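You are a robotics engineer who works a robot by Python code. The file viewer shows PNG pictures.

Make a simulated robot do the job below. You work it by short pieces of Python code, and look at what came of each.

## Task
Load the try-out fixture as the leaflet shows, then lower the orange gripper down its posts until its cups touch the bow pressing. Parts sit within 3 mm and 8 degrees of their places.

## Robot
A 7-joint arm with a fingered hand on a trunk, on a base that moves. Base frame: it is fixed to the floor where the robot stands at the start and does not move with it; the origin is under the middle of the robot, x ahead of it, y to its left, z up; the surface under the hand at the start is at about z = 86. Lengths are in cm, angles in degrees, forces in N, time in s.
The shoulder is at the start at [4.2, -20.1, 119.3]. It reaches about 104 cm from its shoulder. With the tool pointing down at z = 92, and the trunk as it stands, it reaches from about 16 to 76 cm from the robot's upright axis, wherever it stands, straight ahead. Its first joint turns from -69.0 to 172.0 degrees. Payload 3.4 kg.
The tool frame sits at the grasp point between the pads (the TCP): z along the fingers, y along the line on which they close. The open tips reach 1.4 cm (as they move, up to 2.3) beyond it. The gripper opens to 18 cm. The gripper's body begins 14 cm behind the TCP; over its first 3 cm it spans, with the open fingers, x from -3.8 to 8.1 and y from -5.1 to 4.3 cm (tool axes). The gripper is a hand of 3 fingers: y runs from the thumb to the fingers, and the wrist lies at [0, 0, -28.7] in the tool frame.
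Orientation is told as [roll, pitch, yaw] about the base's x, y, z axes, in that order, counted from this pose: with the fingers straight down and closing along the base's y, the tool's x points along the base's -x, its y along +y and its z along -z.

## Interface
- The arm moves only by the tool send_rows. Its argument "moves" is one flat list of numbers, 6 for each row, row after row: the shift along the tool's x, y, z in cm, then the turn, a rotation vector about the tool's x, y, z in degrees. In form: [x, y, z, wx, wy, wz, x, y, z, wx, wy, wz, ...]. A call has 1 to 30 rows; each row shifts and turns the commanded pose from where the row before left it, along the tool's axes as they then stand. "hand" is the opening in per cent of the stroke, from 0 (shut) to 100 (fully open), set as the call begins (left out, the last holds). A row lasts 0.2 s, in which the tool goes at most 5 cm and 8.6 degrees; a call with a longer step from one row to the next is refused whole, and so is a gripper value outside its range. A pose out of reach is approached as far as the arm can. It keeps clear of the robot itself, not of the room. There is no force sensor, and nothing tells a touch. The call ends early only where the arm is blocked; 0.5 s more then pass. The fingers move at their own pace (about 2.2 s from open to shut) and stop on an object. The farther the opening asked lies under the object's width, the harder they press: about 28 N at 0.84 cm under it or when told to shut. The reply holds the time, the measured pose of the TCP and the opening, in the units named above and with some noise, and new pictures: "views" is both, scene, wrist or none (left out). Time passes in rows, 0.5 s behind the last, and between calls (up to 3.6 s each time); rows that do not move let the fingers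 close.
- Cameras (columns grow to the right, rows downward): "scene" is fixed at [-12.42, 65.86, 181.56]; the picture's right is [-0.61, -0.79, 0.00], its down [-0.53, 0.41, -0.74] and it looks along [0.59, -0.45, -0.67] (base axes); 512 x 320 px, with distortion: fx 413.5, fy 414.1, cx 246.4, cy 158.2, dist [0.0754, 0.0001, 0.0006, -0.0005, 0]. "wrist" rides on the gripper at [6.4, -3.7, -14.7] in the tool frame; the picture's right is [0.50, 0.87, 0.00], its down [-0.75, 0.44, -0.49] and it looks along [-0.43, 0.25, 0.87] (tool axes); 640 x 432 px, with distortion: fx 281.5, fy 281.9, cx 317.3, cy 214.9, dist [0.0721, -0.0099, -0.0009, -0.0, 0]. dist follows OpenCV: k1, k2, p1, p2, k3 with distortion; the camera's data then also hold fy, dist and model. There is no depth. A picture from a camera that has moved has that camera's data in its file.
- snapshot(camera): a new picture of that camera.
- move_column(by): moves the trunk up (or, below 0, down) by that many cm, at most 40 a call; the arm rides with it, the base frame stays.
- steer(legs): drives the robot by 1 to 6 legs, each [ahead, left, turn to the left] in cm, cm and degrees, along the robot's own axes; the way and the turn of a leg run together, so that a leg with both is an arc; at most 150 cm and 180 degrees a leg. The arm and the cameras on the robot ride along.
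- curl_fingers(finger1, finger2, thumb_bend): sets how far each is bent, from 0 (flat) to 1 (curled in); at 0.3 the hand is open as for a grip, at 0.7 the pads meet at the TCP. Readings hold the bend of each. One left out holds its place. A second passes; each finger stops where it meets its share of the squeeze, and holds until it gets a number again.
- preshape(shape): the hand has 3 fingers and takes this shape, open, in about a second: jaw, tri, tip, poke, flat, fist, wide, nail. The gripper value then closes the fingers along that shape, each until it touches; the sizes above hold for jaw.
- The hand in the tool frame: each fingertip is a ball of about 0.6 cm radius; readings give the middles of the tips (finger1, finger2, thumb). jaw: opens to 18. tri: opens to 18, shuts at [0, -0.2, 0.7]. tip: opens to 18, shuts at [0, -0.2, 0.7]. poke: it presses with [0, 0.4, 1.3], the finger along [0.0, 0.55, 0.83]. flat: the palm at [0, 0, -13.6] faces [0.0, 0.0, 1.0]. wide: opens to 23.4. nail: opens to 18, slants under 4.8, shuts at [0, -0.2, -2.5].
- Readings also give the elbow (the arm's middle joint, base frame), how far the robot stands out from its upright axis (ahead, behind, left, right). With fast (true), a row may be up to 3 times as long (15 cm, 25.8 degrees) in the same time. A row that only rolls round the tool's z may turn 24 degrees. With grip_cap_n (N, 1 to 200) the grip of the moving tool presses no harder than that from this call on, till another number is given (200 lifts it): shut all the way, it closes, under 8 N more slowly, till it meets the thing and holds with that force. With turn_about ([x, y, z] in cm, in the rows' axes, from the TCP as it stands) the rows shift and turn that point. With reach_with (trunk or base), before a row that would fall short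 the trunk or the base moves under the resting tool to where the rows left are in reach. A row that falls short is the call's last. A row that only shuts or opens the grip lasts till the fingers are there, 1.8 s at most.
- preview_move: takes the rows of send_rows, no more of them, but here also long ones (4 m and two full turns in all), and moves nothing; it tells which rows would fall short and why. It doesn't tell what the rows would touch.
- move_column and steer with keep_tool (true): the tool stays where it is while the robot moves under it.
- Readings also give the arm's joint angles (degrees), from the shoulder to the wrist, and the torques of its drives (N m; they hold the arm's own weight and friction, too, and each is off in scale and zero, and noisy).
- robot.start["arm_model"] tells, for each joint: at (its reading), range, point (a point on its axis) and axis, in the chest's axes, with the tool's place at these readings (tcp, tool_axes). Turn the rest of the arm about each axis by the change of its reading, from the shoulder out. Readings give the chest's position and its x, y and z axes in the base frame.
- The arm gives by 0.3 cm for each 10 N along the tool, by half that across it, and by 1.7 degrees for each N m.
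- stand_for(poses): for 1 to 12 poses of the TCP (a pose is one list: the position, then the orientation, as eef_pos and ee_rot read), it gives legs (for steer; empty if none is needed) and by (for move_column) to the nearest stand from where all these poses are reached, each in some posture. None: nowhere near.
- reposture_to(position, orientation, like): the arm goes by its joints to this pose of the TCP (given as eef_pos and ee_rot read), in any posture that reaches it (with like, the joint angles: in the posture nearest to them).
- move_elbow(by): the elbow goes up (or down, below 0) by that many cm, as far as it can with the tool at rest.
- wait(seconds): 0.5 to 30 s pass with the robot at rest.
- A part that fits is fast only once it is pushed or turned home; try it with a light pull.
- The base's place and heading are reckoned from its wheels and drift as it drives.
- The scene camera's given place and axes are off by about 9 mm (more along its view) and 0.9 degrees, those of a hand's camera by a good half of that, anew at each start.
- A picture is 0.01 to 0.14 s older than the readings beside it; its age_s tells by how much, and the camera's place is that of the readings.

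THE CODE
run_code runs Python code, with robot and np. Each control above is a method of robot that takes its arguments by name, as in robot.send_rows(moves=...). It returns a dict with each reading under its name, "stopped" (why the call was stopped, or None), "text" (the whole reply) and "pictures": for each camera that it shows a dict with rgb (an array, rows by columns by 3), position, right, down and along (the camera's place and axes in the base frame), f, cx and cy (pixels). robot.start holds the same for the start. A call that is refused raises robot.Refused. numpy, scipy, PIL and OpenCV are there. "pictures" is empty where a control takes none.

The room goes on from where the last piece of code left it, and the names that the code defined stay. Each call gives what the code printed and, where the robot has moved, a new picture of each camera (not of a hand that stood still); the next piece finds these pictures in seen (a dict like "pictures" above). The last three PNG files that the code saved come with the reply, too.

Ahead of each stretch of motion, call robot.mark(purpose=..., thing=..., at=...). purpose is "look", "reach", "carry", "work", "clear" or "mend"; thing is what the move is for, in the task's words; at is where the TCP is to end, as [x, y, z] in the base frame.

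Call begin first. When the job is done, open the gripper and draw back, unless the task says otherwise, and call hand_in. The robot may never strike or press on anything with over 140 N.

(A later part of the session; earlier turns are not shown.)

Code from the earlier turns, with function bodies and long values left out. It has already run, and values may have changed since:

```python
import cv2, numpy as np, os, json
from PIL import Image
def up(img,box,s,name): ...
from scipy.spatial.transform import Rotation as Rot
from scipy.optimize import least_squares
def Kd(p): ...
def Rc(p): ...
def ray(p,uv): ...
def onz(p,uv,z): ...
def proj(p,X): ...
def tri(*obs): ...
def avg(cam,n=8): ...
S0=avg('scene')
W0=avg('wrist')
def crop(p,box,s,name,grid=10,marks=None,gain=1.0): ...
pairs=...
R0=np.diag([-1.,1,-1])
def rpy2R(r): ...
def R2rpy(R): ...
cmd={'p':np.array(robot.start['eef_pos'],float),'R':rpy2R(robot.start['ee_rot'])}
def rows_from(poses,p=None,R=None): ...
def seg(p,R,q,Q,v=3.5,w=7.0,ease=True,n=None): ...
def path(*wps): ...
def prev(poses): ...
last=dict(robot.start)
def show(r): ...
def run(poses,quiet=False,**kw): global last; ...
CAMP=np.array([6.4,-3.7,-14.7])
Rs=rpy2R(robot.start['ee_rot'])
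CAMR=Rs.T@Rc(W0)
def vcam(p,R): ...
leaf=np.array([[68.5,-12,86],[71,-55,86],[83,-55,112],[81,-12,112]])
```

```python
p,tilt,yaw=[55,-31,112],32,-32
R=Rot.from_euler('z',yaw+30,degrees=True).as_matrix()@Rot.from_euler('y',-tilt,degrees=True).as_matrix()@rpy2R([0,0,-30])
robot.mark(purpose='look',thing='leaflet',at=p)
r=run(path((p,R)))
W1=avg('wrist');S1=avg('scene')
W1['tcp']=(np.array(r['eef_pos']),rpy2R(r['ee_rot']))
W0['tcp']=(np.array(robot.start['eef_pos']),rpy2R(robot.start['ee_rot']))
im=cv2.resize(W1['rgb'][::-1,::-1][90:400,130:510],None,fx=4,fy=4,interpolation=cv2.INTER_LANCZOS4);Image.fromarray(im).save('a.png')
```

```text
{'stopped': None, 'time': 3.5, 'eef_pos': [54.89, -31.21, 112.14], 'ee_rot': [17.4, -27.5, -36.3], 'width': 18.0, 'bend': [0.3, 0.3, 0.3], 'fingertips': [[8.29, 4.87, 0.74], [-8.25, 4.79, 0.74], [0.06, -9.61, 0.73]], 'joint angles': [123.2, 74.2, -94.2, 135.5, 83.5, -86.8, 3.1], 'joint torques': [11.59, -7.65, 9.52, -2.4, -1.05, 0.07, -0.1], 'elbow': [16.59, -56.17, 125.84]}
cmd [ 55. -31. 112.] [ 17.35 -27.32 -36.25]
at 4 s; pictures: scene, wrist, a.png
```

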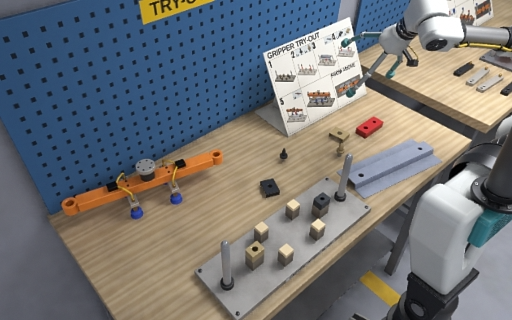

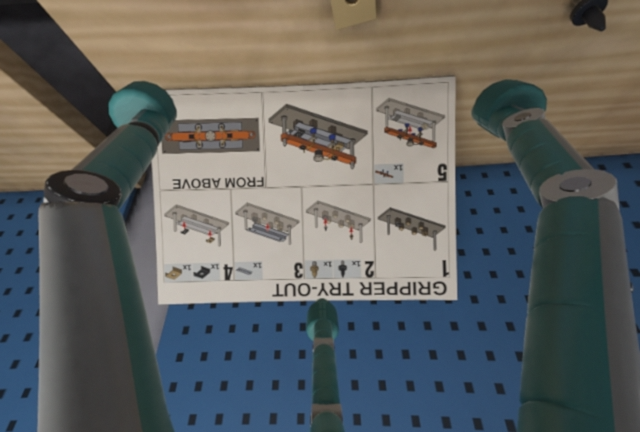

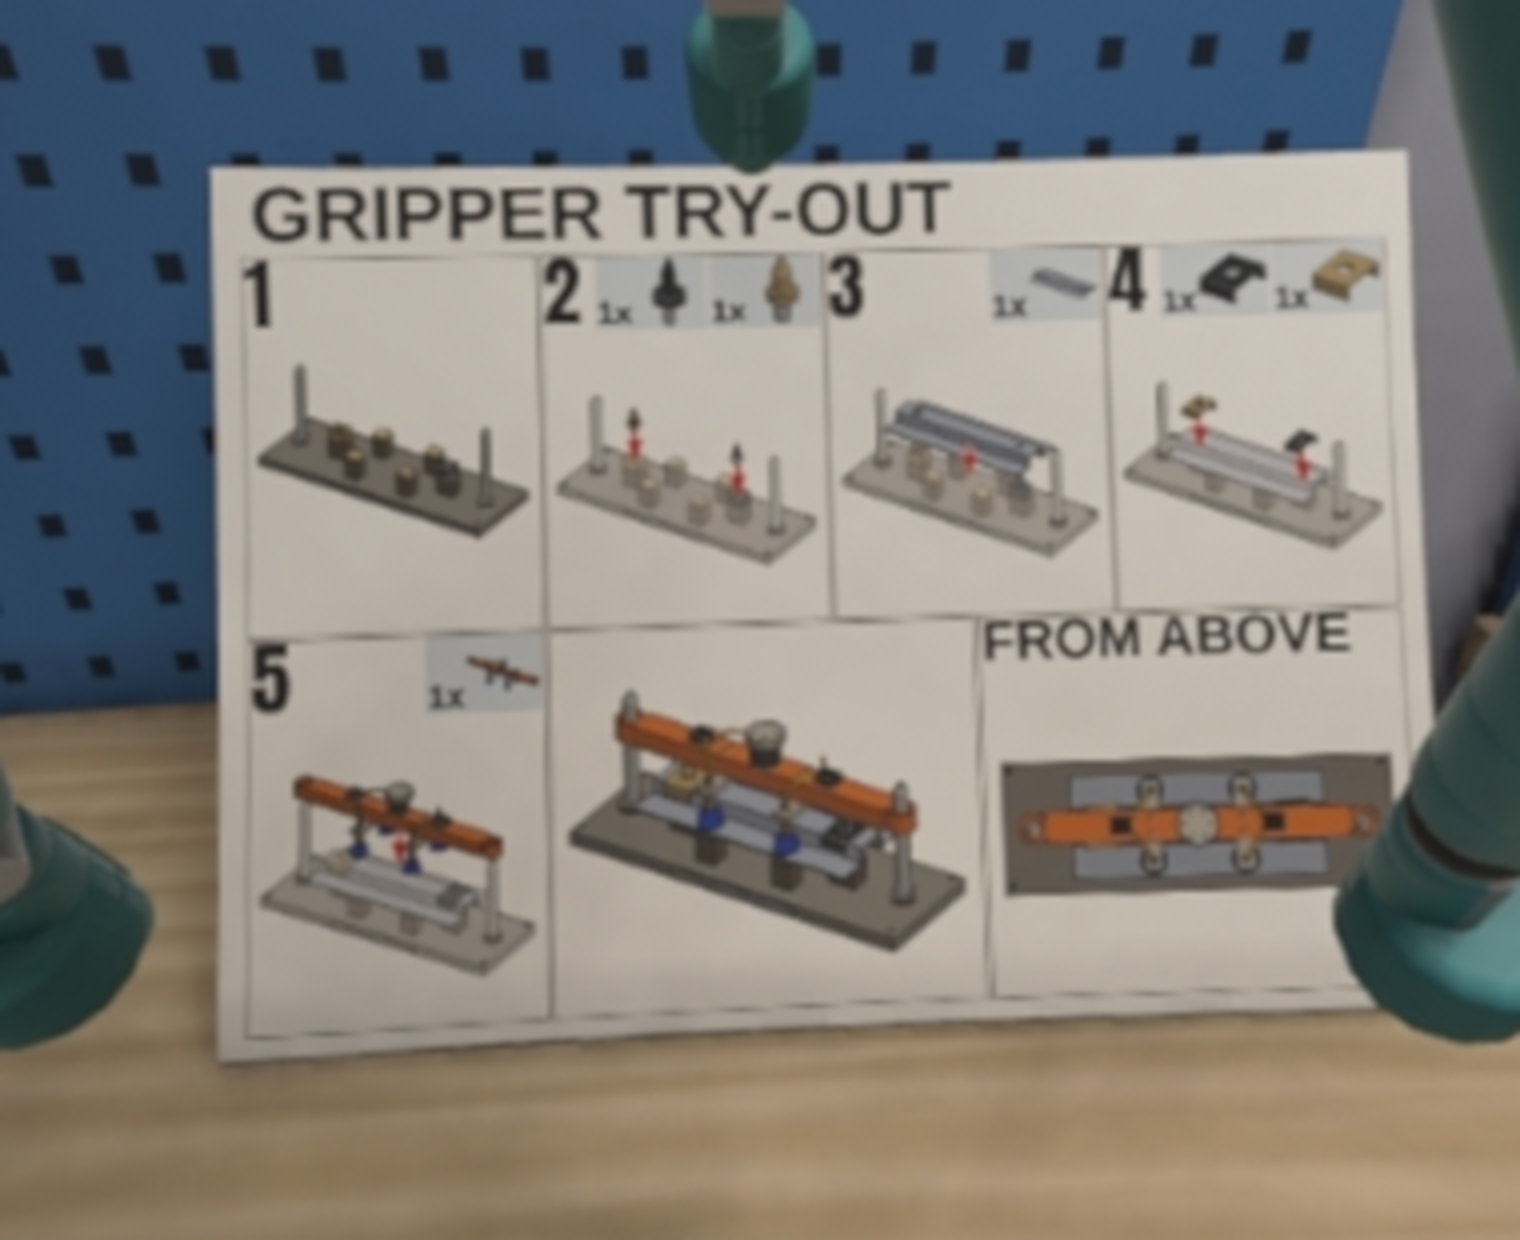

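```python
W1b=avg('wrist',24)
I=W1b['rgb'][::-1,::-1].astype(np.float32)
from scipy.signal import fftconvolve
def rl(I,sig,it):
    f=lambda x:cv2.GaussianBlur(x,(0,0),sig)
    I=I+1;E=I.copy()
    for i in range(it): E=E*f(I/f(E))
    return E-1
def sharp(I,box,s,name,sig=1.0,it=15):
    x0,y0,x1,y1=box
    J=cv2.resize(I[y0:y1,x0:x1].astype(np.float32),None,fx=3,fy=3,interpolation=cv2.INTER_CUBIC).clip(0,255)
    J=rl(J,sig*3,it)
    J=cv2.resize(J,None,fx=s/3,fy=s/3,interpolation=cv2.INTER_CUBIC).clip(0,255).astype(np.uint8)
    if name: Image.fromarray(J).save(name)
    return J
sharp(I,(262,148,410,240),10,'a.png',.9,25)
sharp(I,(400,146,485,235),13,'b.png',.9,25)
sharp(I,(190,245,380,345),8,'c.png',.9,25)
```

```text
at 4 s; pictures: a.png, b.png, c.png
```

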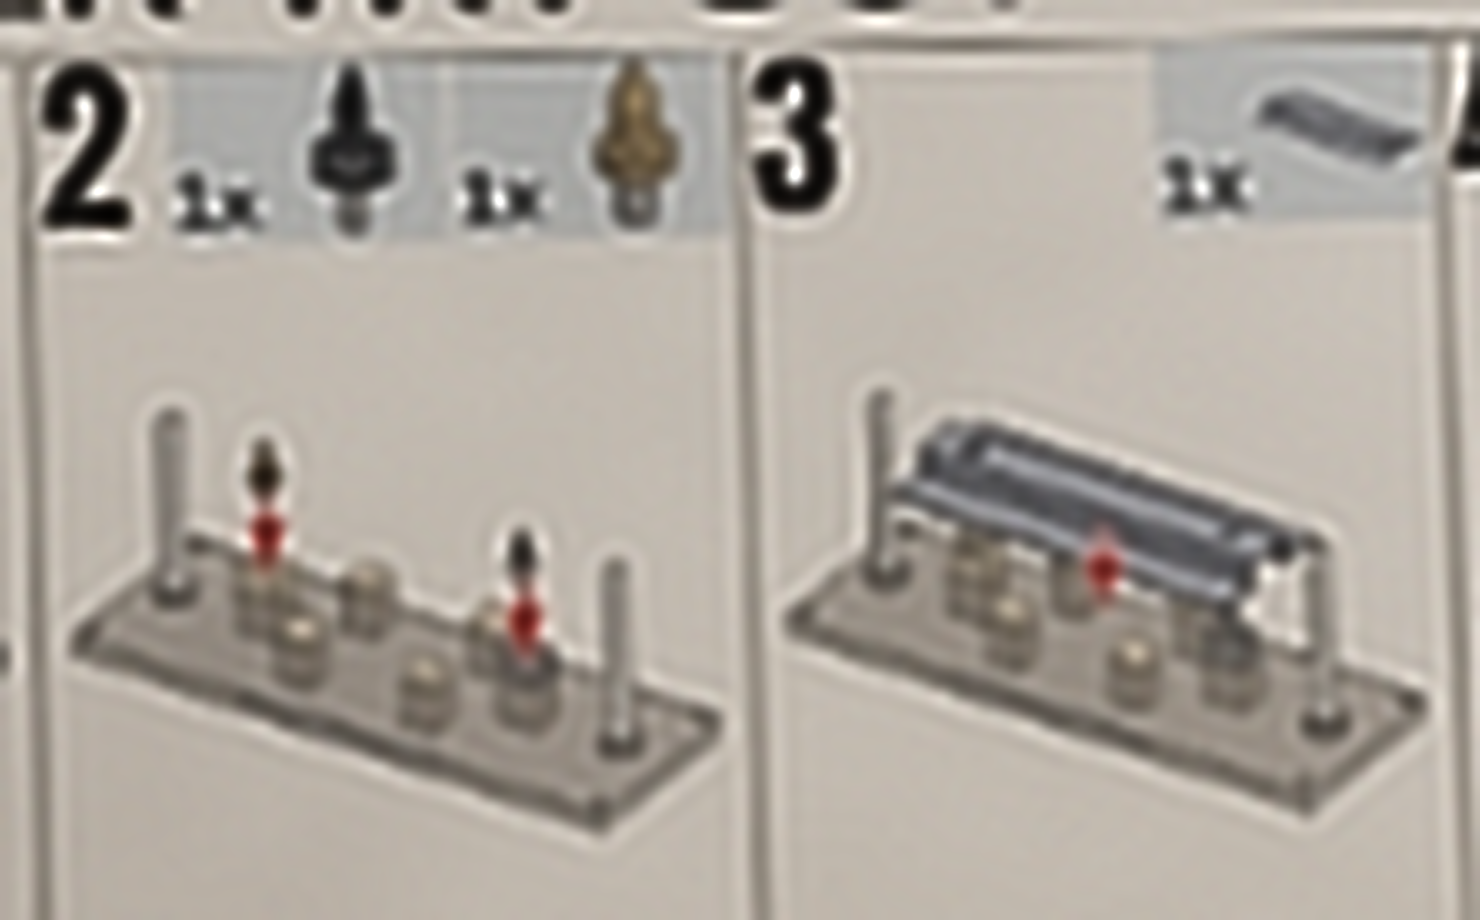

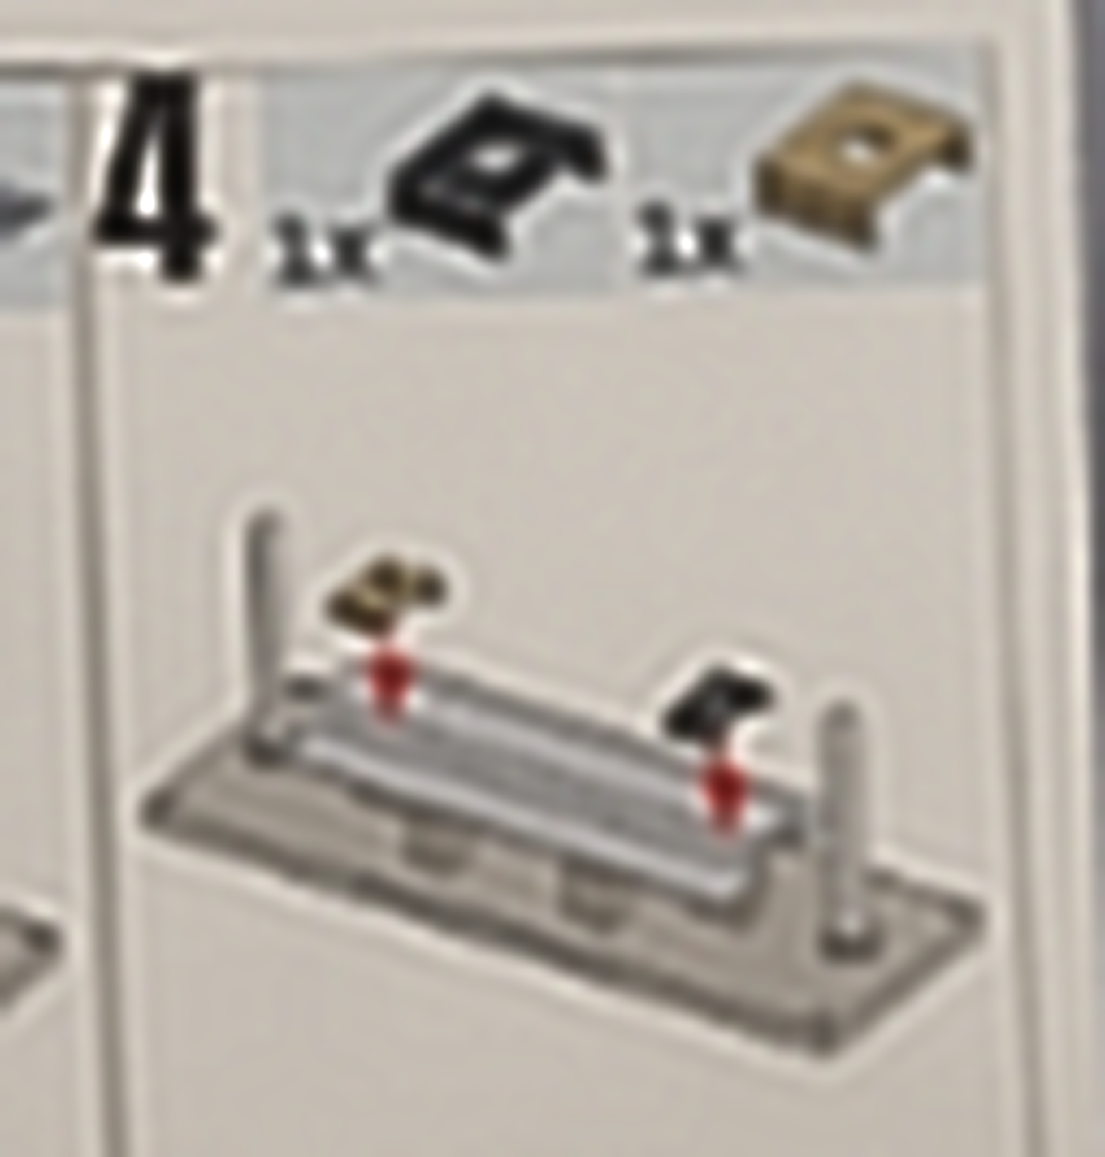

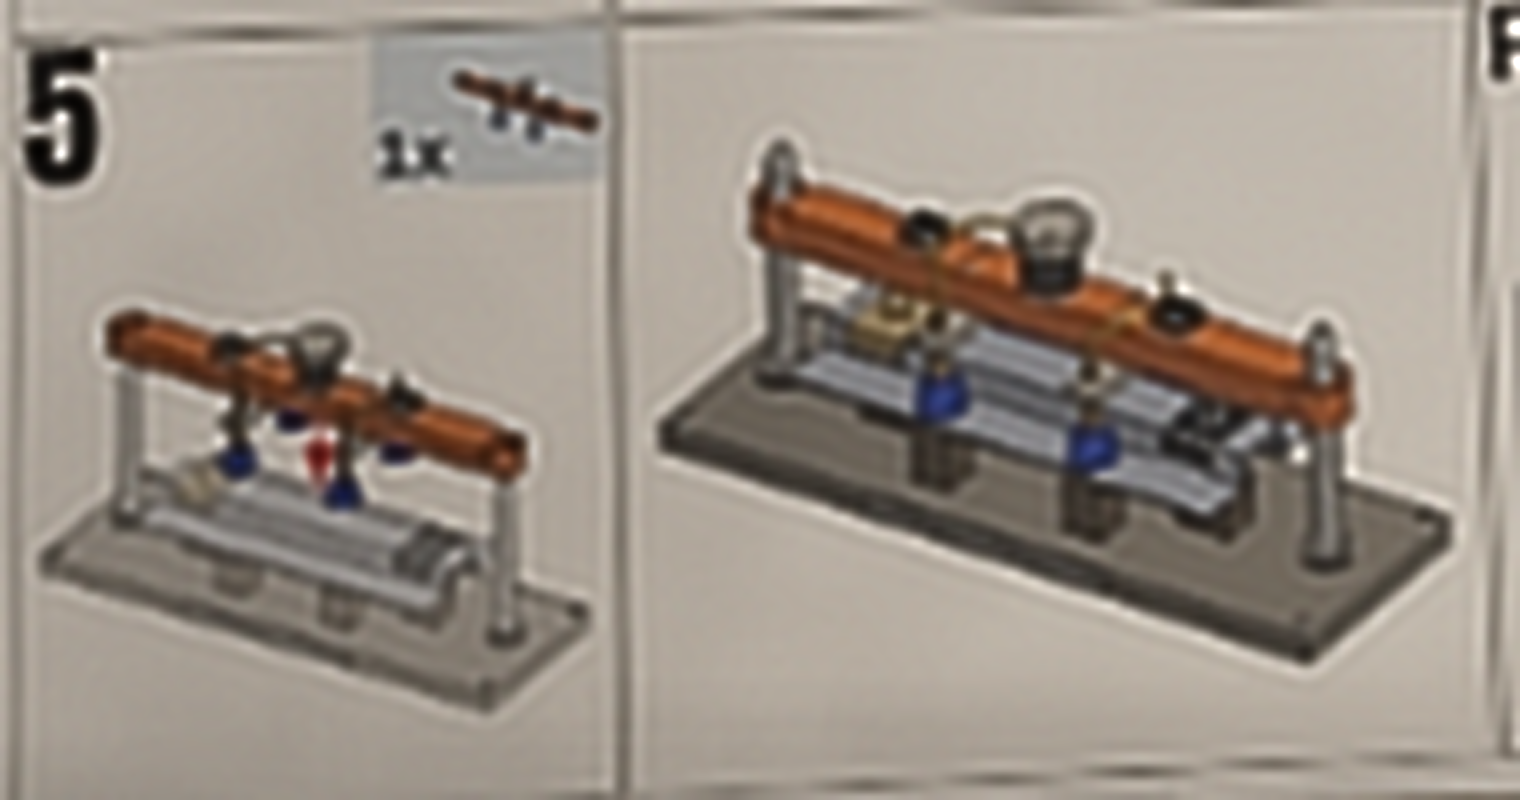

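```python
W1['rgb']=W1b['rgb']
def tiles(items,name,h=14,s=12,cols=4,gain=1.0):
    T=[]
    for it in items:
        p,uv=it[0],it[1]; lab=it[2] if len(it)>2 else ''
        img=p['rgb']; u,v=uv
        M=np.array([[1/s,0,u-h],[0,1/s,v-h]])
        t=cv2.warpAffine(img,M,(2*h*s,2*h*s),flags=cv2.INTER_CUBIC|cv2.WARP_INVERSE_MAP)
        if gain!=1: t=np.clip(255*(t/255.)**(1/gain),0,255).astype(np.uint8)
        c=h*s
        for k in range(-h+1,h):
            if k%2==0:
                cv2.line(t,(c+k*s,0),(c+k*s,5 if k%10 else 12),(255,255,0),1);cv2.line(t,(0,c+k*s),(5 if k%10 else 12,c+k*s),(255,255,0),1)
        for a in(-1,1):
            cv2.line(t,(c+a*4,c),(c+a*s,c),(0,255,0),1);cv2.line(t,(c,c+a*4),(c,c+a*s),(0,255,0),1)
        cv2.putText(t,f'{lab} {u:.1f},{v:.1f}',(14,2*c-8),0,.5,(255,0,255),1)
        t[-1]=0;t[:,-1]=0;T.append(t)
    while len(T)%cols:T.append(np.zeros_like(T[0]))
    Image.fromarray(np.vstack([np.hstack(T[i:i+cols]) for i in range(0,len(T),cols)])).save(name)
tiles([(W1,(455,76),'BL'),(W1,(457,299.5),'TL'),(W1,(157.5,303.5),'TR'),(W1,(604,30),'pintip'),
(W0,(243.5,161),'BL'),(W0,(164,309.5),'TL'),(W0,(301,156),'pintip'),(W0,(195.5,89),'cap'),
(S1,(287.3,136.3),'BL'),(S1,(263,52.5),'TL'),(S1,(349,17),'TR'),(S1,(366.3,93.5),'BR')],'a.png')
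crop(W1,(300,0,640,110),4.5,'b.png',grid=20,gain=1.3)
crop(S1,(325,125,455,210),11,'c.png')
```

```text
at 4 s; pictures: a.png, b.png, c.png
```

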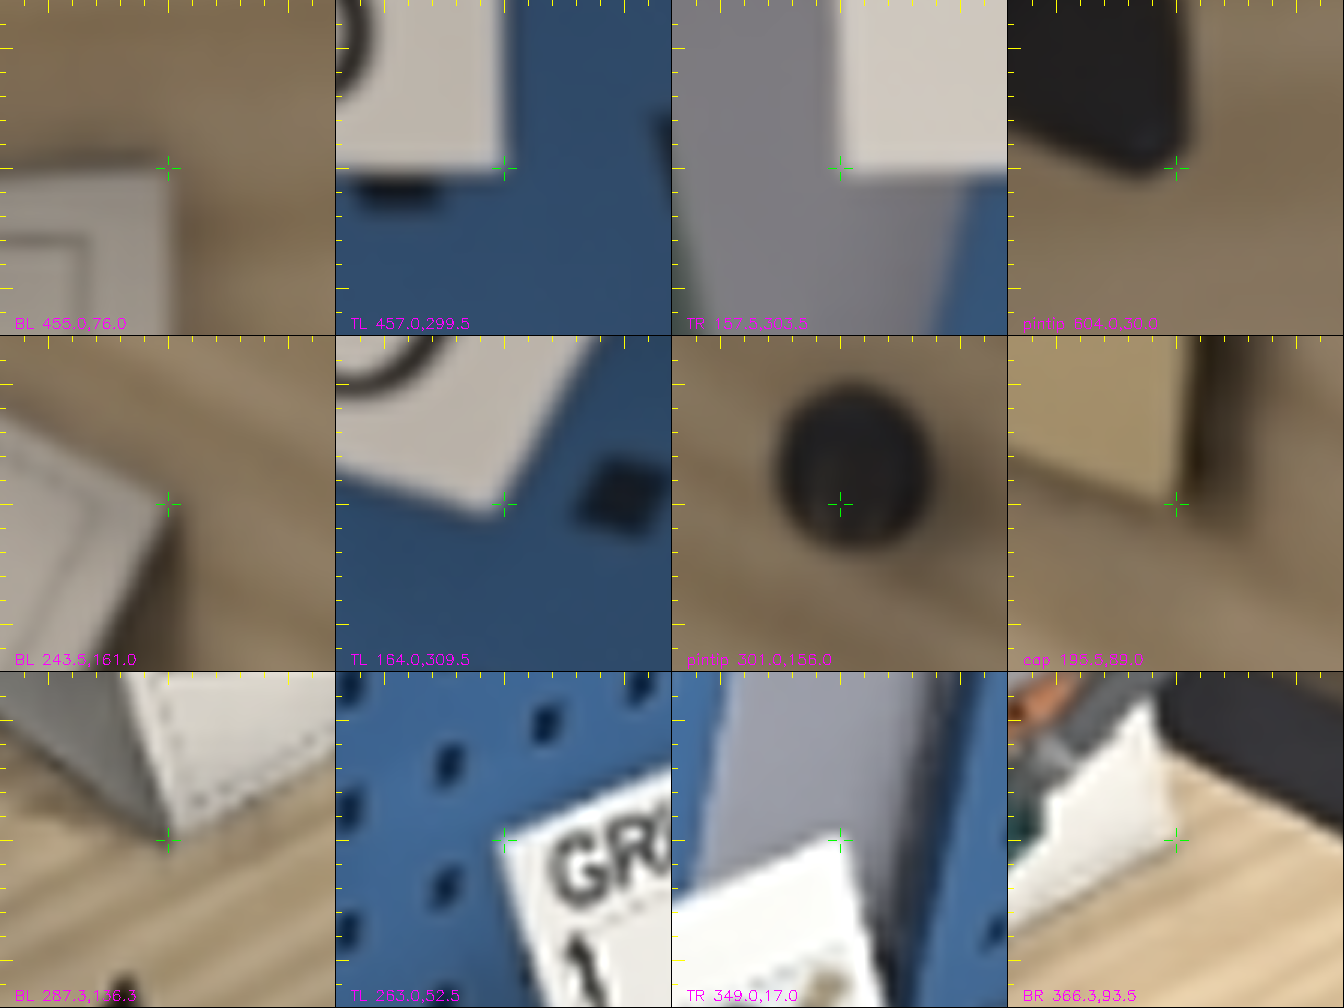

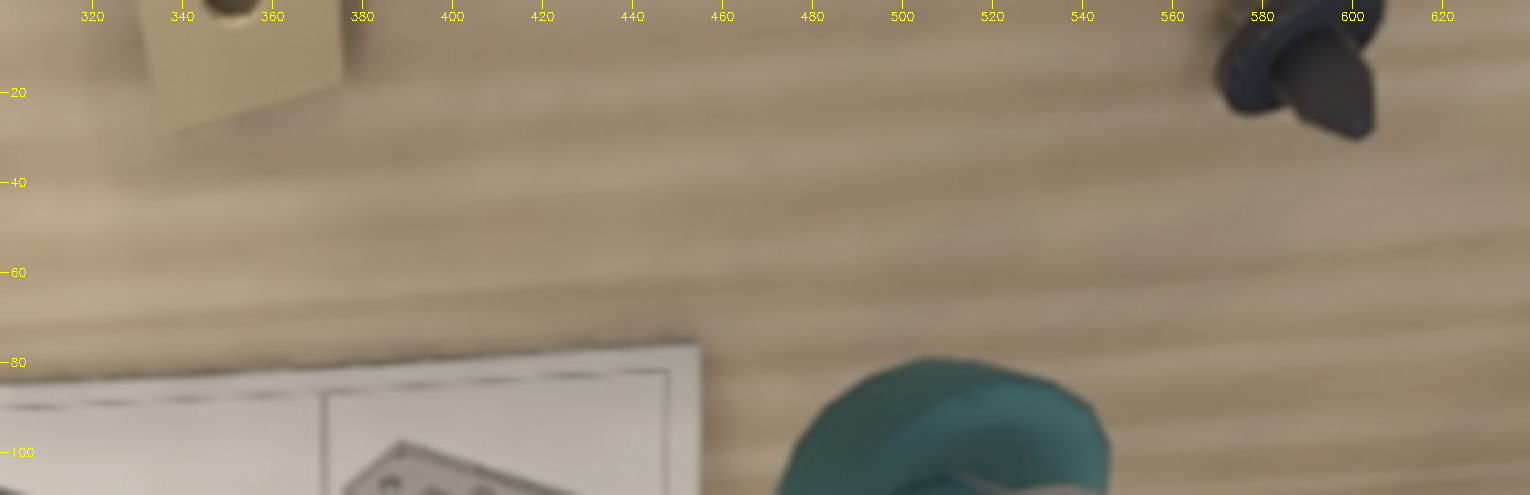

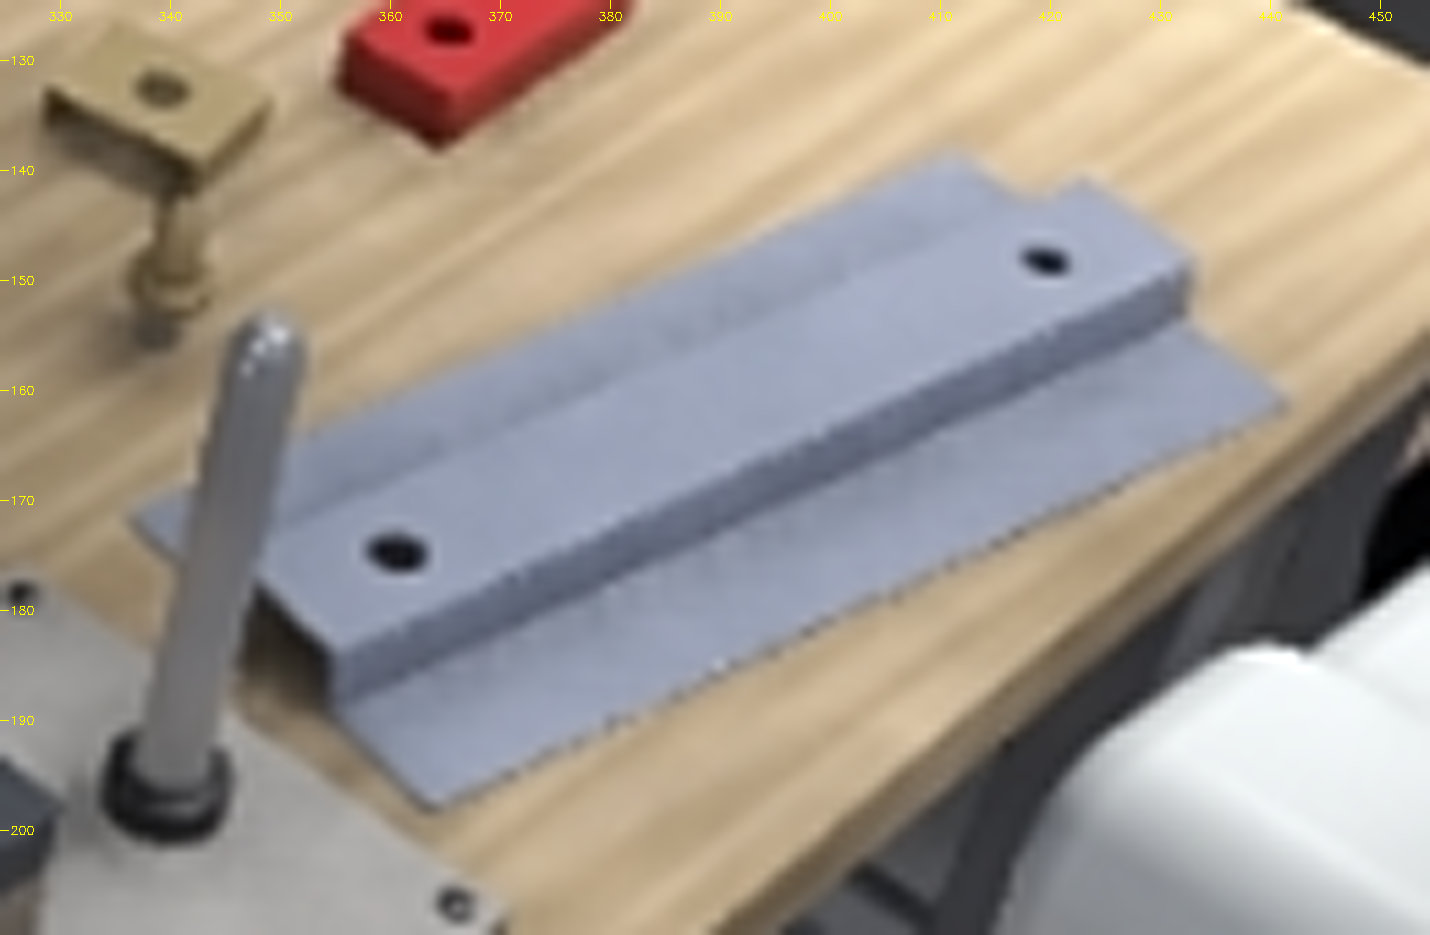

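```python
ps=[robot.snapshot(camera='wrist')['pictures']['wrist'] for i in range(6)]
print(np.array([q['position'] for q in ps]),np.array([q['along'] for q in ps])*100)
from scipy import ndimage as ndi
def pegs(p):
    I=p['rgb'].astype(float); B=I[...,2]
    bg=cv2.morphologyEx(I.astype(np.float32),cv2.MORPH_CLOSE,np.ones((15,15),np.uint8))
    blue=(bg[...,2]>1.6*bg[...,0])&(bg[...,2]>1.2*bg[...,1])
    d=1-B/np.maximum(bg[...,2],1)
    lab,n=ndi.label((d>0.28)&blue); out=[]
    for i,sl in enumerate(ndi.find_objects(lab)):
        m=lab==i+1
        if m.sum()<3 or m.sum()>200: continue
        md=ndi.binary_dilation(m,iterations=2); ring=ndi.binary_dilation(md,iterations=1)&~md
        ys,xs=np.nonzero(md)
        if xs.min()==0 or ys.min()==0 or xs.max()==I.shape[1]-1 or ys.max()==I.shape[0]-1: continue
        c=I[ring]
        if not((c[:,2]>1.5*c[:,0])&(c[:,2]>1.15*c[:,1])).all() or c[:,2].std()>0.08*c[:,2].mean(): continue
        w=np.clip(1-B[md]/c[:,2].mean(),0,1)
        out.append([(xs*w).sum()/w.sum(),(ys*w).sum()/w.sum()])
    return np.array(out)
PG={'S':pegs(S1),'W0':pegs(W0),'W1':pegs(W1)}
import matplotlib; matplotlib.use('Agg'); import matplotlib.pyplot as plt
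fig,ax=plt.subplots(figsize=(16,8))
for (k,p),c,x in zip([('S',S1),('W0',W0),('W1',W1)],'rgb',[88,84,84]):
    v=ray(p,PG[k]); X=p['position']+v*((x-p['position'][0])/v[:,0])[:,None]; ax.plot(X[:,1],X[:,2],c+'.'); print(k,len(X))
ax.set_xlim(70,-70);ax.set_ylim(80,150);ax.set_aspect('equal');fig.savefig('a.png')
```

```text
[[ 40.91 -30.54 120.85]
 [ 40.91 -30.54 120.85]
 [ 40.91 -30.54 120.85]
 [ 40.91 -30.54 120.85]
 [ 40.91 -30.54 120.85]
 [ 40.91 -30.54 120.85]] [[ 87.93  -3.14 -47.52]
 [ 87.93  -3.14 -47.52]
 [ 87.93  -3.14 -47.52]
 [ 87.93  -3.14 -47.52]
 [ 87.93  -3.14 -47.52]
 [ 87.93  -3.14 -47.52]]
Traceback (most recent call last):
  File "code8", line 23, in <module>
    import matplotlib; matplotlib.use('Agg'); import matplotlib.pyplot as plt
    ^^^^^^^^^^^^^^^^^
ModuleNotFoundError: No module named 'matplotlib'
at 4 s; pictures: none, as the robot has not moved
```

```python
im=np.full((800,1600,3),255,np.uint8)
for (k,p),c,x in zip([('S',S1),('W0',W0),('W1',W1)],[(255,0,0),(0,160,0),(0,0,255)],[92,86,86]):
    v=ray(p,PG[k]); X=p['position']+v*((x-p['position'][0])/v[:,0])[:,None]; print(k,len(X))
    for q in X: cv2.circle(im,(int((80-q[1])*10),int((155-q[2])*10)),3,c,-1)
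Image.fromarray(im).save('a.png')
print(tri((W0,(243.5,161)),(W1,(455.3,76))),tri((W0,(163.5,310.7)),(W1,(457,300))),tri((W0,(195.3,89)),(W1,(375.8,17.8))))
print(W1['tcp'][0]+W1['tcp'][1]@CAMP,W1['position'],W1['tcp'][1].T@Rc(W1))
```

```text
S 269
W0 124
W1 77
(array([ 66.31, -13.4 ,  86.76]), [array([-0.2,  0.1]), array([ 0.2, -0.3])]) (array([ 81.58, -12.84, 112.33]), [array([-0.5,  0.2]), array([ 0.3, -0.3])]) (array([ 58.09, -25.05,  88.2 ]), [array([-0.3,  0.2]), array([ 0.4, -0.8])])
[ 40.81 -30.71 120.65] [ 40.91 -30.54 120.85] [[ 0.5  -0.75 -0.43]
 [ 0.87  0.44  0.25]
 [ 0.   -0.49  0.87]]
at 4 s; pictures: a.png
```

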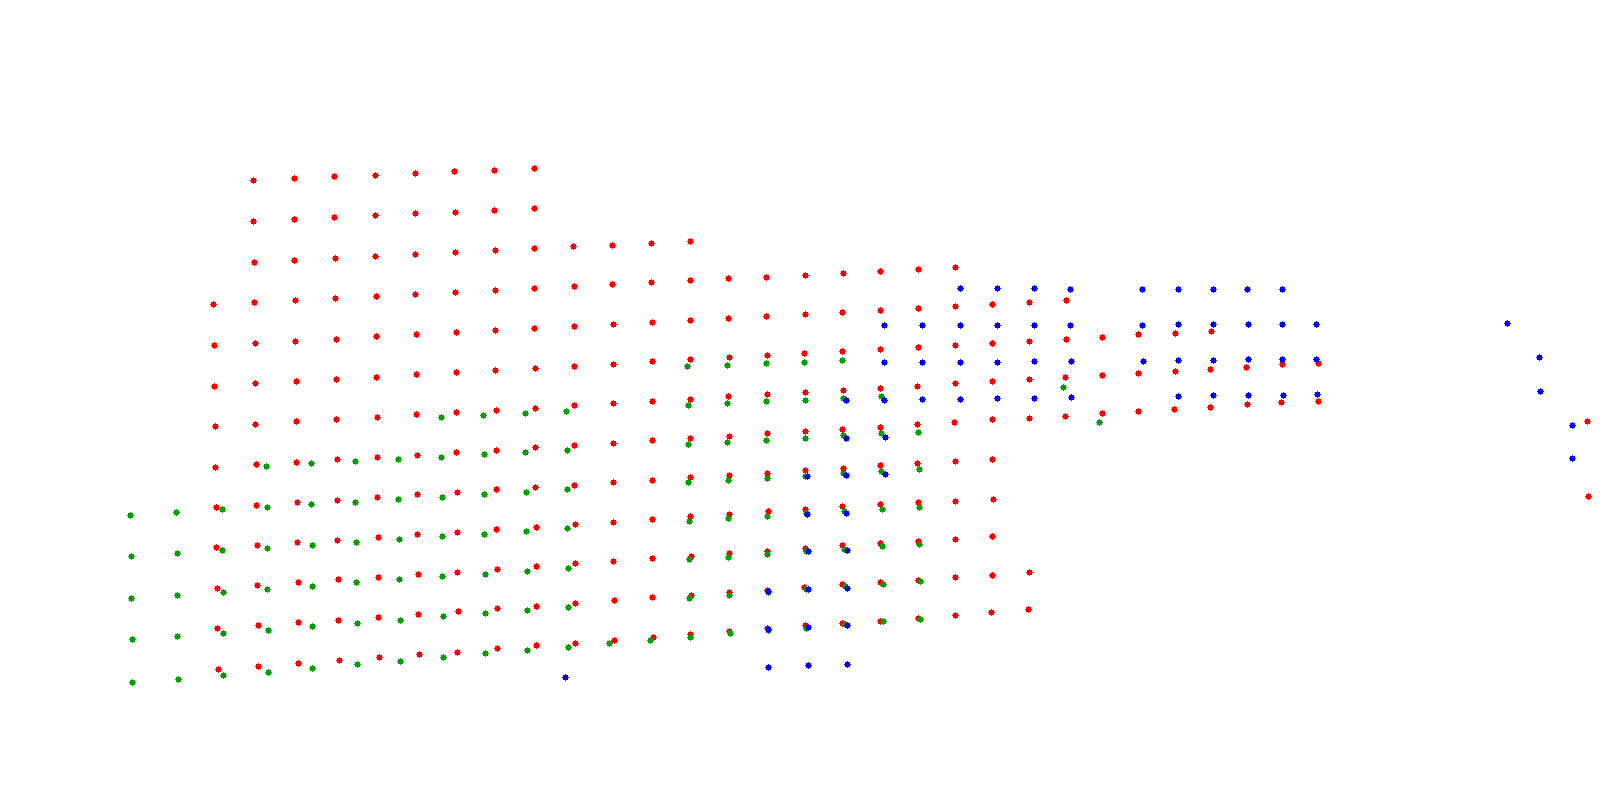

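```python
def grow(p,uv,x,seeds):
    v=ray(p,uv); X=p['position']+v*((x-p['position'][0])/v[:,0])[:,None]; Y=np.c_[(80-X[:,1])*10,(155-X[:,2])*10]
    idx={}
    for (i,j),q in seeds.items(): idx[int(np.argmin(np.linalg.norm(Y-q,axis=1)))]=(i,j)
    for rad in [2,3,5,8,12,20,40]:
        H,_=cv2.findHomography(Y[list(idx)],np.array(list(idx.values()),float))
        G=cv2.perspectiveTransform(Y[None],H)[0]; c=np.mean(list(seeds.keys()),0)
        idx={k:tuple(np.round(g).astype(int)) for k,g in enumerate(G) if np.abs(g-np.round(g)).max()<0.12 and np.abs(g-c).max()<=rad and -1<g[0]<33 and g[1]>-0.5}
    return np.array(list(idx.values())),uv[list(idx)]
GR={}
GR['S']=grow(S1,PG['S'],92,{(0,0):(218,669),(1,0):(258,666),(0,1):(217,628),(1,1):(258,625),(2,2):(298,582)})
GR['W0']=grow(W0,PG['W0'],86,{(0,0):(132,682),(1,0):(178,679),(0,1):(132,639),(1,1):(177,636),(2,2):(222,592)})
for k in GR: print(k,len(GR[k][0]))
ij,uv=GR['W0']; 
v=ray(W0,uv); X=W0['position']+v*((86-W0['position'][0])/v[:,0])[:,None]; Y=np.c_[(80-X[:,1])*10,(155-X[:,2])*10]
for q in [(769,630),(807,628),(846,625),(845,549),(845,398)]: print(ij[np.argmin(np.linalg.norm(Y-q,axis=1))])
```

```text
S 265
W0 124
[15  0]
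[16  0]
[17  0]
[17  2]
[17  6]
at 4 s; pictures: none, as the robot has not moved
```

```python
GR['W1']=grow(W1,PG['W1'],86,{(15,0):(768,667),(16,0):(808,665),(17,0):(847,664),(15,1):(768,630),(16,1):(808,627),(17,2):(847,588)})
print(len(GR['W1'][0]))
VW={'S':S1,'W0':W0,'W1':W1}
OBS={}
def ob(name,**kw): OBS.setdefault(name,{}).update(kw)
for k,(a,b) in pairs.items():
    if k not in('black pin tip','brass tip','red hole'): ob(k,S=a,W0=b)
ob('leaf BL',W1=(455.3,76),S=(287.8,136.3)); ob('leaf TL',W1=(457,300),W0=(163.5,310.7),S=(262.2,52.3)); ob('leaf TR',W1=(157.4,304),S=(349,16))
ob('bcap c1',W0=(195.3,89),W1=(375.8,17.8),S=(328.5,132.7)); ob('bcap c2',W0=(167.5,79),W1=(335.5,29.3),S=(335.3,126.5))
ob('black pin tip',S=(283.7,148),W1=(601.5,27.5))
def adj(p,d,e=None):
    q=dict(p); R=Rc(p); pos=np.array(p['position'],float)
    if e is not None:
        tcp=pos-R@CAMR.T@CAMP; dR=Rot.from_rotvec(np.radians(e[3:])).as_matrix()
        pos=tcp+e[:3]+dR@(pos-tcp); R=dR@R
    pos=pos+R@d[:3]; R=R@Rot.from_rotvec(np.radians(d[3:])).as_matrix()
    q['position']=pos;q['right'],q['down'],q['along']=R.T; return q
def fproj(p,X):
    Y=(np.asarray(X)-p['position'])@np.array([p['right'],p['down'],p['along']]).T
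    x=Y[...,0]/Y[...,2];y=Y[...,1]/Y[...,2];r2=x*x+y*y;k1,k2,p1,p2,k3=p['dist']
    f=1+k1*r2+k2*r2*r2
    return np.stack([p['f']*(x*f+2*p1*x*y+p2*(r2+2*x*x))+p['cx'],p['fy']*(y*f+p1*(r2+2*y*y)+2*p2*x*y)+p['cy']],-1)
CAL={}
def BA(off={},extra=None,verbose=True,sp=0.06,sr=0.12):
    names=[k for k in OBS if len(OBS[k])>=2]; wv=[k for k in VW if k!='S']
    X0=[CAL['X'][k] if k in CAL.get('X',{}) else tri(*[((CAL.get('V',{}).get(v) or VW[v]),uv) for v,uv in OBS[k].items()])[0] for k in names]
    x0=np.r_[CAL.get('ds',np.zeros(6)),CAL.get('dw',np.zeros(6)),CAL.get('g',[78,57,91,8,3.8,3.8]),np.zeros(6*len(wv)),np.ravel(X0)]
    def unpack(x):
        V={'S':adj(VW['S'],x[:6])}
        for i,k in enumerate(wv): V[k]=adj(VW[k],x[6:12],x[18+6*i:24+6*i])
        return V,dict(zip(names,x[18+6*len(wv):].reshape(-1,3)))
    byv={v:[k for k in names if v in OBS[k]] for v in VW}
    def f(x):
        V,X=unpack(x); g=x[12:18]; a=np.radians(g[3]); out=[x[:6]/[.7,.7,1.3,.8,.8,.8],x[6:12]/[.35,.35,.35,.45,.45,.45],(x[18:18+6*len(wv)].reshape(-1,6)/([sp]*3+[sr]*3)).ravel()]
        for k,(ij,uv) in GR.items():
            ij=ij+np.array(off.get(k,(0,0)))
            Q=g[:3]+ij[:,:1]*g[4]*np.array([np.sin(a),-np.cos(a),0])+ij[:,1:]*g[5]*np.array([0,0,1.])
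            out.append((fproj(V[k],Q)-uv).ravel()/0.5)
        for v,ks in byv.items():
            if ks: out.append((fproj(V[v],np.array([X[k] for k in ks]))-np.array([OBS[k][v] for k in ks])).ravel()/0.45)
        if extra: out.append(np.array(extra(V,X,x)))
        return np.concatenate(out)
    s=least_squares(f,x0,loss='soft_l1',f_scale=2.0,x_scale='jac',max_nfev=40)
    V,X=unpack(s.x); sd=np.sqrt(np.diag(np.linalg.pinv(s.jac.T@s.jac)))
    res=dict(V=V,X=X,ds=s.x[:6],dw=s.x[6:12],g=s.x[12:18],cost=s.cost)
    if verbose:
        print('cost',s.cost,'ds',s.x[:6],'dw',s.x[6:12],'sd',sd[6:12],'g',s.x[12:18])
        print({k:s.x[18+6*i:24+6*i].round(2).tolist() for i,k in enumerate(wv)})
        for i,k in enumerate(names): print(k,X[k],'sd',sd[18+6*len(wv)+3*i:][:3],{v:(fproj(V[v],X[k])-uv).round(1).tolist() for v,uv in OBS[k].items()})
    return res
for o in [{}, {'W0':(0,1)},{'W0':(0,1),'S':(0,1)},{'W0':(0,1),'S':(1,1)},{'W0':(0,1),'S':(-1,1)}]:
    r=BA(o,verbose=False); print(o,r['cost'],r['ds'],r['dw'],r['g'])
```

```text
64
{} 541.7722370860117 [ 1.8   1.13  2.19 -1.38 -0.24 -0.38] [-0.51 -0.05 -0.37 -0.    0.55 -0.03] [80.83 58.73 91.9   4.12  3.74  3.74]
{'W0': (0, 1)} 432.2014498522792 [ 1.9   2.29  4.84 -1.37 -0.11 -0.38] [-0.16  0.11 -0.7  -0.23  0.61 -0.08] [79.87 57.81 90.8   4.17  3.67  3.67]
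{'W0': (0, 1), 'S': (0, 1)} 420.4940646870503 [ 1.53  1.05  2.83 -0.69  0.03 -0.46] [-0.32  0.17 -0.5  -0.06  0.45 -0.44] [79.21 57.98 90.86  5.01  3.69  3.66]
{'W0': (0, 1), 'S': (1, 1)} 1046.0742565976905 [ 3.24  0.15  3.9  -0.3   0.52 -0.17] [-0.49  0.1  -1.02 -0.05  0.35 -0.47] [79.06 58.37 90.92  5.2   3.74  3.69]
{'W0': (0, 1), 'S': (-1, 1)} 641.2411487281032 [ 0.47  1.56 -0.33 -1.1  -0.38 -0.59] [-0.62  0.13 -0.9  -0.07  0.39 -0.34] [79.35 57.64 91.    4.67  3.71  3.69]
at 4 s; pictures: none, as the robot has not moved
```

```python
for k,(ij,uv) in GR.items():
    p=VW[k];K,d=Kd(p)
    Q=np.c_[np.zeros(len(ij)),-ij[:,0]*3.75,ij[:,1]*3.75].astype(float)
    ok,rv,tv=cv2.solvePnP(Q,uv,K,d,flags=cv2.SOLVEPNP_IPPE); rv,tv=cv2.solvePnPRefineLM(Q,uv,K,d,rv,tv)
    e=cv2.projectPoints(Q,rv,tv,K,d)[0].reshape(-1,2)-uv
    Rb=Rc(p)@cv2.Rodrigues(rv)[0]
    print(k,e.std(0),np.abs(e).max(),'origin',p['position']+Rc(p)@tv.ravel(),Rot.from_matrix(Rb).as_euler('xyz',degrees=True),ij.min(0),ij.max(0))
r=BA({'W0':(0,1),'S':(0,1)})
```

```text
S [0.06 0.05] 0.3140884665916701 origin [83.28 58.82 95.92] [-0.82 -1.07  3.72] [0 0] [29 12]
W0 [0.08 0.1 ] 0.39917830207269844 origin [81.65 59.05 92.29] [-0.49  0.08  3.66] [0 0] [24  7]
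W1 [0.06 0.1 ] 0.36324333459745617 origin [82.  58.9 88.3] [-0.32  0.28  3.6 ] [10  0] [30 10]
cost 420.4940646870503 ds [ 1.53  1.05  2.83 -0.69  0.03 -0.46] dw [-0.32  0.17 -0.5  -0.06  0.45 -0.44] sd [0.37 0.33 0.4  0.19 0.32 0.38] g [79.21 57.98 90.86  5.01  3.69  3.66]
{'W0': [-0.23, -0.83, 0.07, 0.44, -0.12, 0.85], 'W1': [0.38, -0.05, 0.46, 0.72, -0.65, 0.85]}
brass cap hole [ 55.84 -27.81  89.85] sd [0.46 0.41 0.8 ] {'S': [-0.1, -0.2], 'W0': [0.1, -0.1]}
black cap hole [50.63  6.6  89.58] sd [0.43 0.56 0.77] {'S': [1.0, 0.3], 'W0': [-0.0, 0.5]}
plate screw [42.52 -9.   89.75] sd [0.39 0.43 0.77] {'S': [1.3, 0.2], 'W0': [-0.0, 0.4]}
leaf BL [ 65.7  -13.53  88.65] sd [0.49 0.44 0.76] {'S': [-0.1, -0.1], 'W0': [-0.0, -0.2], 'W1': [-0.0, 0.1]}
leaf TL [ 80.22 -12.87 113.87] sd [0.63 0.5  0.51] {'S': [-0.2, 0.1], 'W0': [-0.4, 0.0], 'W1': [0.2, -0.2]}
bow corner [ 44.29 -15.12  87.66] sd [0.39 0.4  0.79] {'S': [0.3, 0.0], 'W0': [-0.1, 0.1]}
black sock [34.21  1.93 95.77] sd [0.42 0.5  0.69] {'S': [2.3, 0.1], 'W0': [0.0, 0.4]}
brass sock [32.01 26.19 95.93] sd [0.51 0.75 0.68] {'S': [3.1, 0.3], 'W0': [0.0, 0.6]}
gr R [65.5  15.6  96.39] sd [0.53 0.68 0.69] {'S': [0.5, 0.5], 'W0': [-0.1, 0.4]}
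gr L [71.87 56.6  96.82] sd [0.72 1.16 0.68] {'S': [0.5, 0.7], 'W0': [-0.1, 0.8]}
flange [ 68.88  36.12 100.86] sd [0.61 0.91 0.64] {'S': [0.5, 0.7], 'W0': [-0.1, 0.6]}
screw L near [23.98 36.99 90.09] sd [0.6  0.88 0.74] {'S': [4.5, 0.3], 'W0': [0.0, 0.8]}
leaf TR [ 84.24 -55.1  113.19] sd [1.08 0.75 0.54] {'W1': [-0.4, -0.3], 'S': [-4.1, -0.6]}
bcap c1 [ 58.04 -25.13  89.68] sd [0.45 0.39 0.75] {'W0': [0.0, 0.0], 'W1': [-0.0, -0.0], 'S': [0.0, -0.3]}
bcap c2 [ 58.91 -29.23  89.91] sd [0.47 0.39 0.75] {'W0': [0.1, -0.1], 'W1': [-0.0, 0.0], 'S': [0.0, -0.4]}
black pin tip [58.   -4.67 93.18] sd [0.44 0.48 0.71] {'S': [0.0, 0.5], 'W1': [-0.0, 0.2]}
at 4 s; pictures: none, as the robot has not moved
```

```python
CAL['g']=np.array([81.9,59,88.4,3.65,3.75,3.75])
import scipy.optimize as so
def least_squares(f,x0,**kw):
    return so.least_squares(f,x0,method='lm',max_nfev=20000)
for o in [{'W0':(0,1),'S':(0,1)},{'W0':(0,1),'S':(0,2)}]:
    r=BA(o,verbose=True)
```

```text
cost 16.557190864379788 ds [ 0.26  0.38 -0.23 -1.4   0.06 -0.09] dw [-0.3   0.1  -0.37 -0.26  0.31  0.19] sd [0.26 0.2  0.2  0.11 0.17 0.16] g [82.16 59.98 88.89  3.71  3.79  3.8 ]
{'W0': [0.02, -0.01, 0.0, 0.04, 0.02, 0.05], 'W1': [-0.02, 0.01, -0.0, 0.02, -0.01, -0.05]}
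brass cap hole [ 55.97 -27.7   88.21] sd [0.19 0.32 0.44] {'S': [0.1, 0.0], 'W0': [0.0, 0.0]}
black cap hole [51.34  7.69 88.1 ] sd [0.21 0.29 0.36] {'S': [0.0, 0.0], 'W0': [-0.0, 0.0]}
plate screw [42.69 -8.04 88.45] sd [0.17 0.27 0.37] {'S': [0.2, 0.0], 'W0': [0.0, 0.1]}
leaf BL [ 66.46 -13.23  86.87] sd [0.19 0.3  0.32] {'S': [-0.1, -0.1], 'W0': [0.1, -0.1], 'W1': [-0.0, 0.1]}
leaf TL [ 81.48 -12.88 112.84] sd [0.23 0.33 0.27] {'S': [0.0, 0.2], 'W0': [-0.4, 0.2], 'W1': [0.3, -0.3]}
bow corner [ 44.34 -14.34  86.33] sd [0.16 0.27 0.39] {'S': [-0.4, -0.1], 'W0': [-0.0, -0.2]}
black sock [34.5   3.3  94.68] sd [0.18 0.26 0.33] {'S': [-0.0, -0.0], 'W0': [-0.0, -0.0]}
brass sock [32.79 28.18 94.59] sd [0.25 0.3  0.32] {'S': [-0.2, -0.1], 'W0': [-0.0, -0.1]}
gr R [66.86 16.61 94.96] sd [0.26 0.33 0.34] {'S': [0.2, 0.2], 'W0': [-0.0, 0.2]}
gr L [74.57 58.93 94.94] sd [0.38 0.42 0.32] {'S': [0.2, 0.3], 'W0': [-0.1, 0.3]}
flange [70.87 37.63 99.43] sd [0.31 0.37 0.31] {'S': [0.2, 0.3], 'W0': [-0.1, 0.3]}
screw L near [24.73 39.62 88.35] sd [0.3  0.31 0.33] {'S': [-0.1, -0.0], 'W0': [-0.0, -0.0]}
leaf TR [ 82.6  -55.16 112.74] sd [0.43 0.44 0.28] {'W1': [-0.0, 0.0], 'S': [-0.1, 0.1]}
bcap c1 [ 58.32 -25.01  87.96] sd [0.17 0.29 0.32] {'W0': [-0.0, 0.2], 'W1': [0.0, -0.1], 'S': [0.2, -0.1]}
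bcap c2 [ 59.16 -29.29  88.13] sd [0.18 0.29 0.33] {'W0': [-0.0, 0.2], 'W1': [-0.0, -0.1], 'S': [0.3, -0.2]}
black pin tip [58.59 -4.12 91.84] sd [0.18 0.3  0.31] {'S': [0.1, 0.2], 'W1': [0.0, 0.1]}
cost 1212.4467625742705 ds [ 1.96 -1.9  -3.67 -1.59 -0.57 -0.46] dw [-0.28 -0.03 -0.25  0.39  0.36  0.1 ] sd [0.26 0.2  0.2  0.11 0.17 0.16] g [81.67 60.56 87.73  4.17  3.82  3.84]
{'W0': [0.04, -0.0, -0.0, 0.24, 0.01, 0.22], 'W1': [-0.04, 0.02, -0.01, -0.03, 0.14, -0.27]}
brass cap hole [ 54.42 -26.29  92.67] sd [0.18 0.31 0.43] {'S': [0.3, 0.1], 'W0': [0.0, 0.1]}
black cap hole [50.59  6.92 90.07] sd [0.21 0.29 0.36] {'S': [2.0, 1.1], 'W0': [-0.0, 1.3]}
plate screw [42.2  -8.36 91.19] sd [0.16 0.27 0.37] {'S': [0.2, 0.0], 'W0': [0.0, 0.1]}
leaf BL [ 65.59 -13.57  87.35] sd [0.19 0.3  0.32] {'S': [1.3, 5.3], 'W0': [-1.3, -0.8], 'W1': [0.7, 1.8]}
leaf TL [ 81.47 -12.96 112.32] sd [0.23 0.33 0.27] {'S': [-0.1, 9.3], 'W0': [-1.9, 1.3], 'W1': [0.2, 1.3]}
bow corner [ 43.75 -14.3   89.42] sd [0.16 0.27 0.39] {'S': [-0.7, -0.1], 'W0': [-0.0, -0.3]}
black sock [34.36  2.44 96.69] sd [0.18 0.26 0.33] {'S': [-0.6, -0.1], 'W0': [-0.0, -0.2]}
brass sock [32.48 27.09 95.6 ] sd [0.25 0.29 0.32] {'S': [1.0, 0.4], 'W0': [0.0, 0.6]}
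gr R [66.03 15.9  96.14] sd [0.25 0.33 0.34] {'S': [3.2, 3.4], 'W0': [-0.5, 2.9]}
gr L [74.85 59.34 94.64] sd [0.38 0.42 0.32] {'S': [3.0, 4.7], 'W0': [-1.2, 4.6]}
flange [70.64 37.27 99.67] sd [0.31 0.37 0.31] {'S': [3.4, 4.9], 'W0': [-1.0, 4.0]}
screw L near [24.27 38.77 88.92] sd [0.29 0.31 0.33] {'S': [0.6, 0.3], 'W0': [0.0, 0.5]}
leaf TR [ 86.91 -58.02 111.35] sd [0.47 0.46 0.3 ] {'W1': [-1.9, 1.7], 'S': [-4.8, 5.2]}
bcap c1 [ 57.45 -25.1   88.75] sd [0.17 0.28 0.32] {'W0': [-1.4, -1.3], 'W1': [0.9, 1.4], 'S': [0.5, 5.2]}
bcap c2 [ 58.26 -29.25  88.92] sd [0.18 0.29 0.33] {'W0': [-1.2, -1.4], 'W1': [0.9, 1.5], 'S': [0.4, 5.3]}
black pin tip [57.66 -5.14 92.66] sd [0.18 0.3  0.31] {'S': [2.9, 4.3], 'W1': [0.2, 1.3]}
at 4 s; pictures: none, as the robot has not moved
```

```python
OFF={'W0':(0,1),'S':(0,1)}
CAL.update(BA(OFF,verbose=False)); V=CAL['V']; S=V['S']
def zat(p,uv,xy):
    v=ray(p,uv);o=p['position'];t=((np.array(xy)[:2]-o[:2])@v[:2])/(v[:2]@v[:2]); return o+t*v
print('screws',[onz(S,u,88.4) for u in[(326.3,178.5),(366,206.7),(237.3,313.3),(199.5,270.2)]])
pb=[onz(S,(339.7,195),89.3),onz(S,(226.6,282),89.3)];print('post base',pb,np.linalg.norm(pb[0]-pb[1]))
print('post tops',zat(S,(349.3,153),pb[0]),zat(S,(224.5,240.5),pb[1]))
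for z in(88,88.5,89):
    h=[onz(S,(360.6,174.7),z),onz(S,(419.6,148.2),z)]; print('bow holes',z,h,np.linalg.norm(h[0]-h[1]))
print('bow flange',[onz(S,u,86.5) for u in[(336,171.7),(364,198.3),(442,161.3),(411,137.5)]])
print('crown',[onz(S,u,88.9) for u in[(354.7,183.5),(433.5,148.5),(423,140)]],onz(S,(354.7,189),86.5))
for z in (88.5,89,89.5): print('brass collar',onz(S,(339.8,150),z),onz(V['W0'],(238,49.7),z),'black',onz(S,(283.3,155),z),onz(V['W0'],(302.2,152.8),z))
im=np.hstack([sharp(S['rgb'],(270,140,296,168),24,None,.7,12),sharp(S['rgb'],(327,134,353,162),24,None,.7,12)]);Image.fromarray(im).save('a.png')
crop(S1,(320,0,440,110),10,'b.png')
crop(W1,(90,60,550,360),3,'c.png',grid=20,gain=1.3)
```

```text
screws [array([42.78, -8.04, 88.4 ]), array([27.89, -9.05, 88.4 ]), array([24.7 , 39.63, 88.4 ]), array([39.53, 40.58, 88.4 ])]
post base [array([35.09, -5.63, 89.3 ]), array([32.25, 37.3 , 89.3 ])] 43.02816007567338
post tops [ 35.15  -5.59 106.13] [ 32.22  37.26 106.37]
bow holes 88 [array([ 37.72, -18.09,  88.  ]), array([ 34.31, -43.03,  88.  ])] 25.172832861683677
bow holes 88.5 [array([ 37.45, -17.64,  88.5 ]), array([ 34.05, -42.44,  88.5 ])] 25.03811727695087
bow holes 89 [array([ 37.18, -17.19,  89.  ]), array([ 33.8 , -41.86,  89.  ])] 24.90340169221807
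bow flange [array([ 44.18, -14.2 ,  86.5 ]), array([ 31.26, -12.64,  86.5 ]), array([ 26.83, -45.05,  86.5 ]), array([ 40.25, -47.14,  86.5 ])]
crown [array([ 35.8 , -12.99,  88.9 ]), array([ 31.05, -45.4 ,  88.9 ]), array([ 35.7 , -46.35,  88.9 ])] [ 35.49 -13.28  86.5 ]
brass collar [ 49.31 -20.94  88.5 ] [ 49.17 -20.78  88.5 ] black [58.84 -4.39 88.5 ] [58.65 -4.07 88.5 ]
brass collar [ 48.98 -20.47  89.  ] [ 49.11 -20.68  89.  ] black [58.45 -4.01 89.  ] [58.5  -4.12 89.  ]
brass collar [ 48.65 -20.01  89.5 ] [ 49.05 -20.58  89.5 ] black [58.07 -3.64 89.5 ] [58.35 -4.18 89.5 ]
at 4 s; pictures: a.png, b.png, c.png
```

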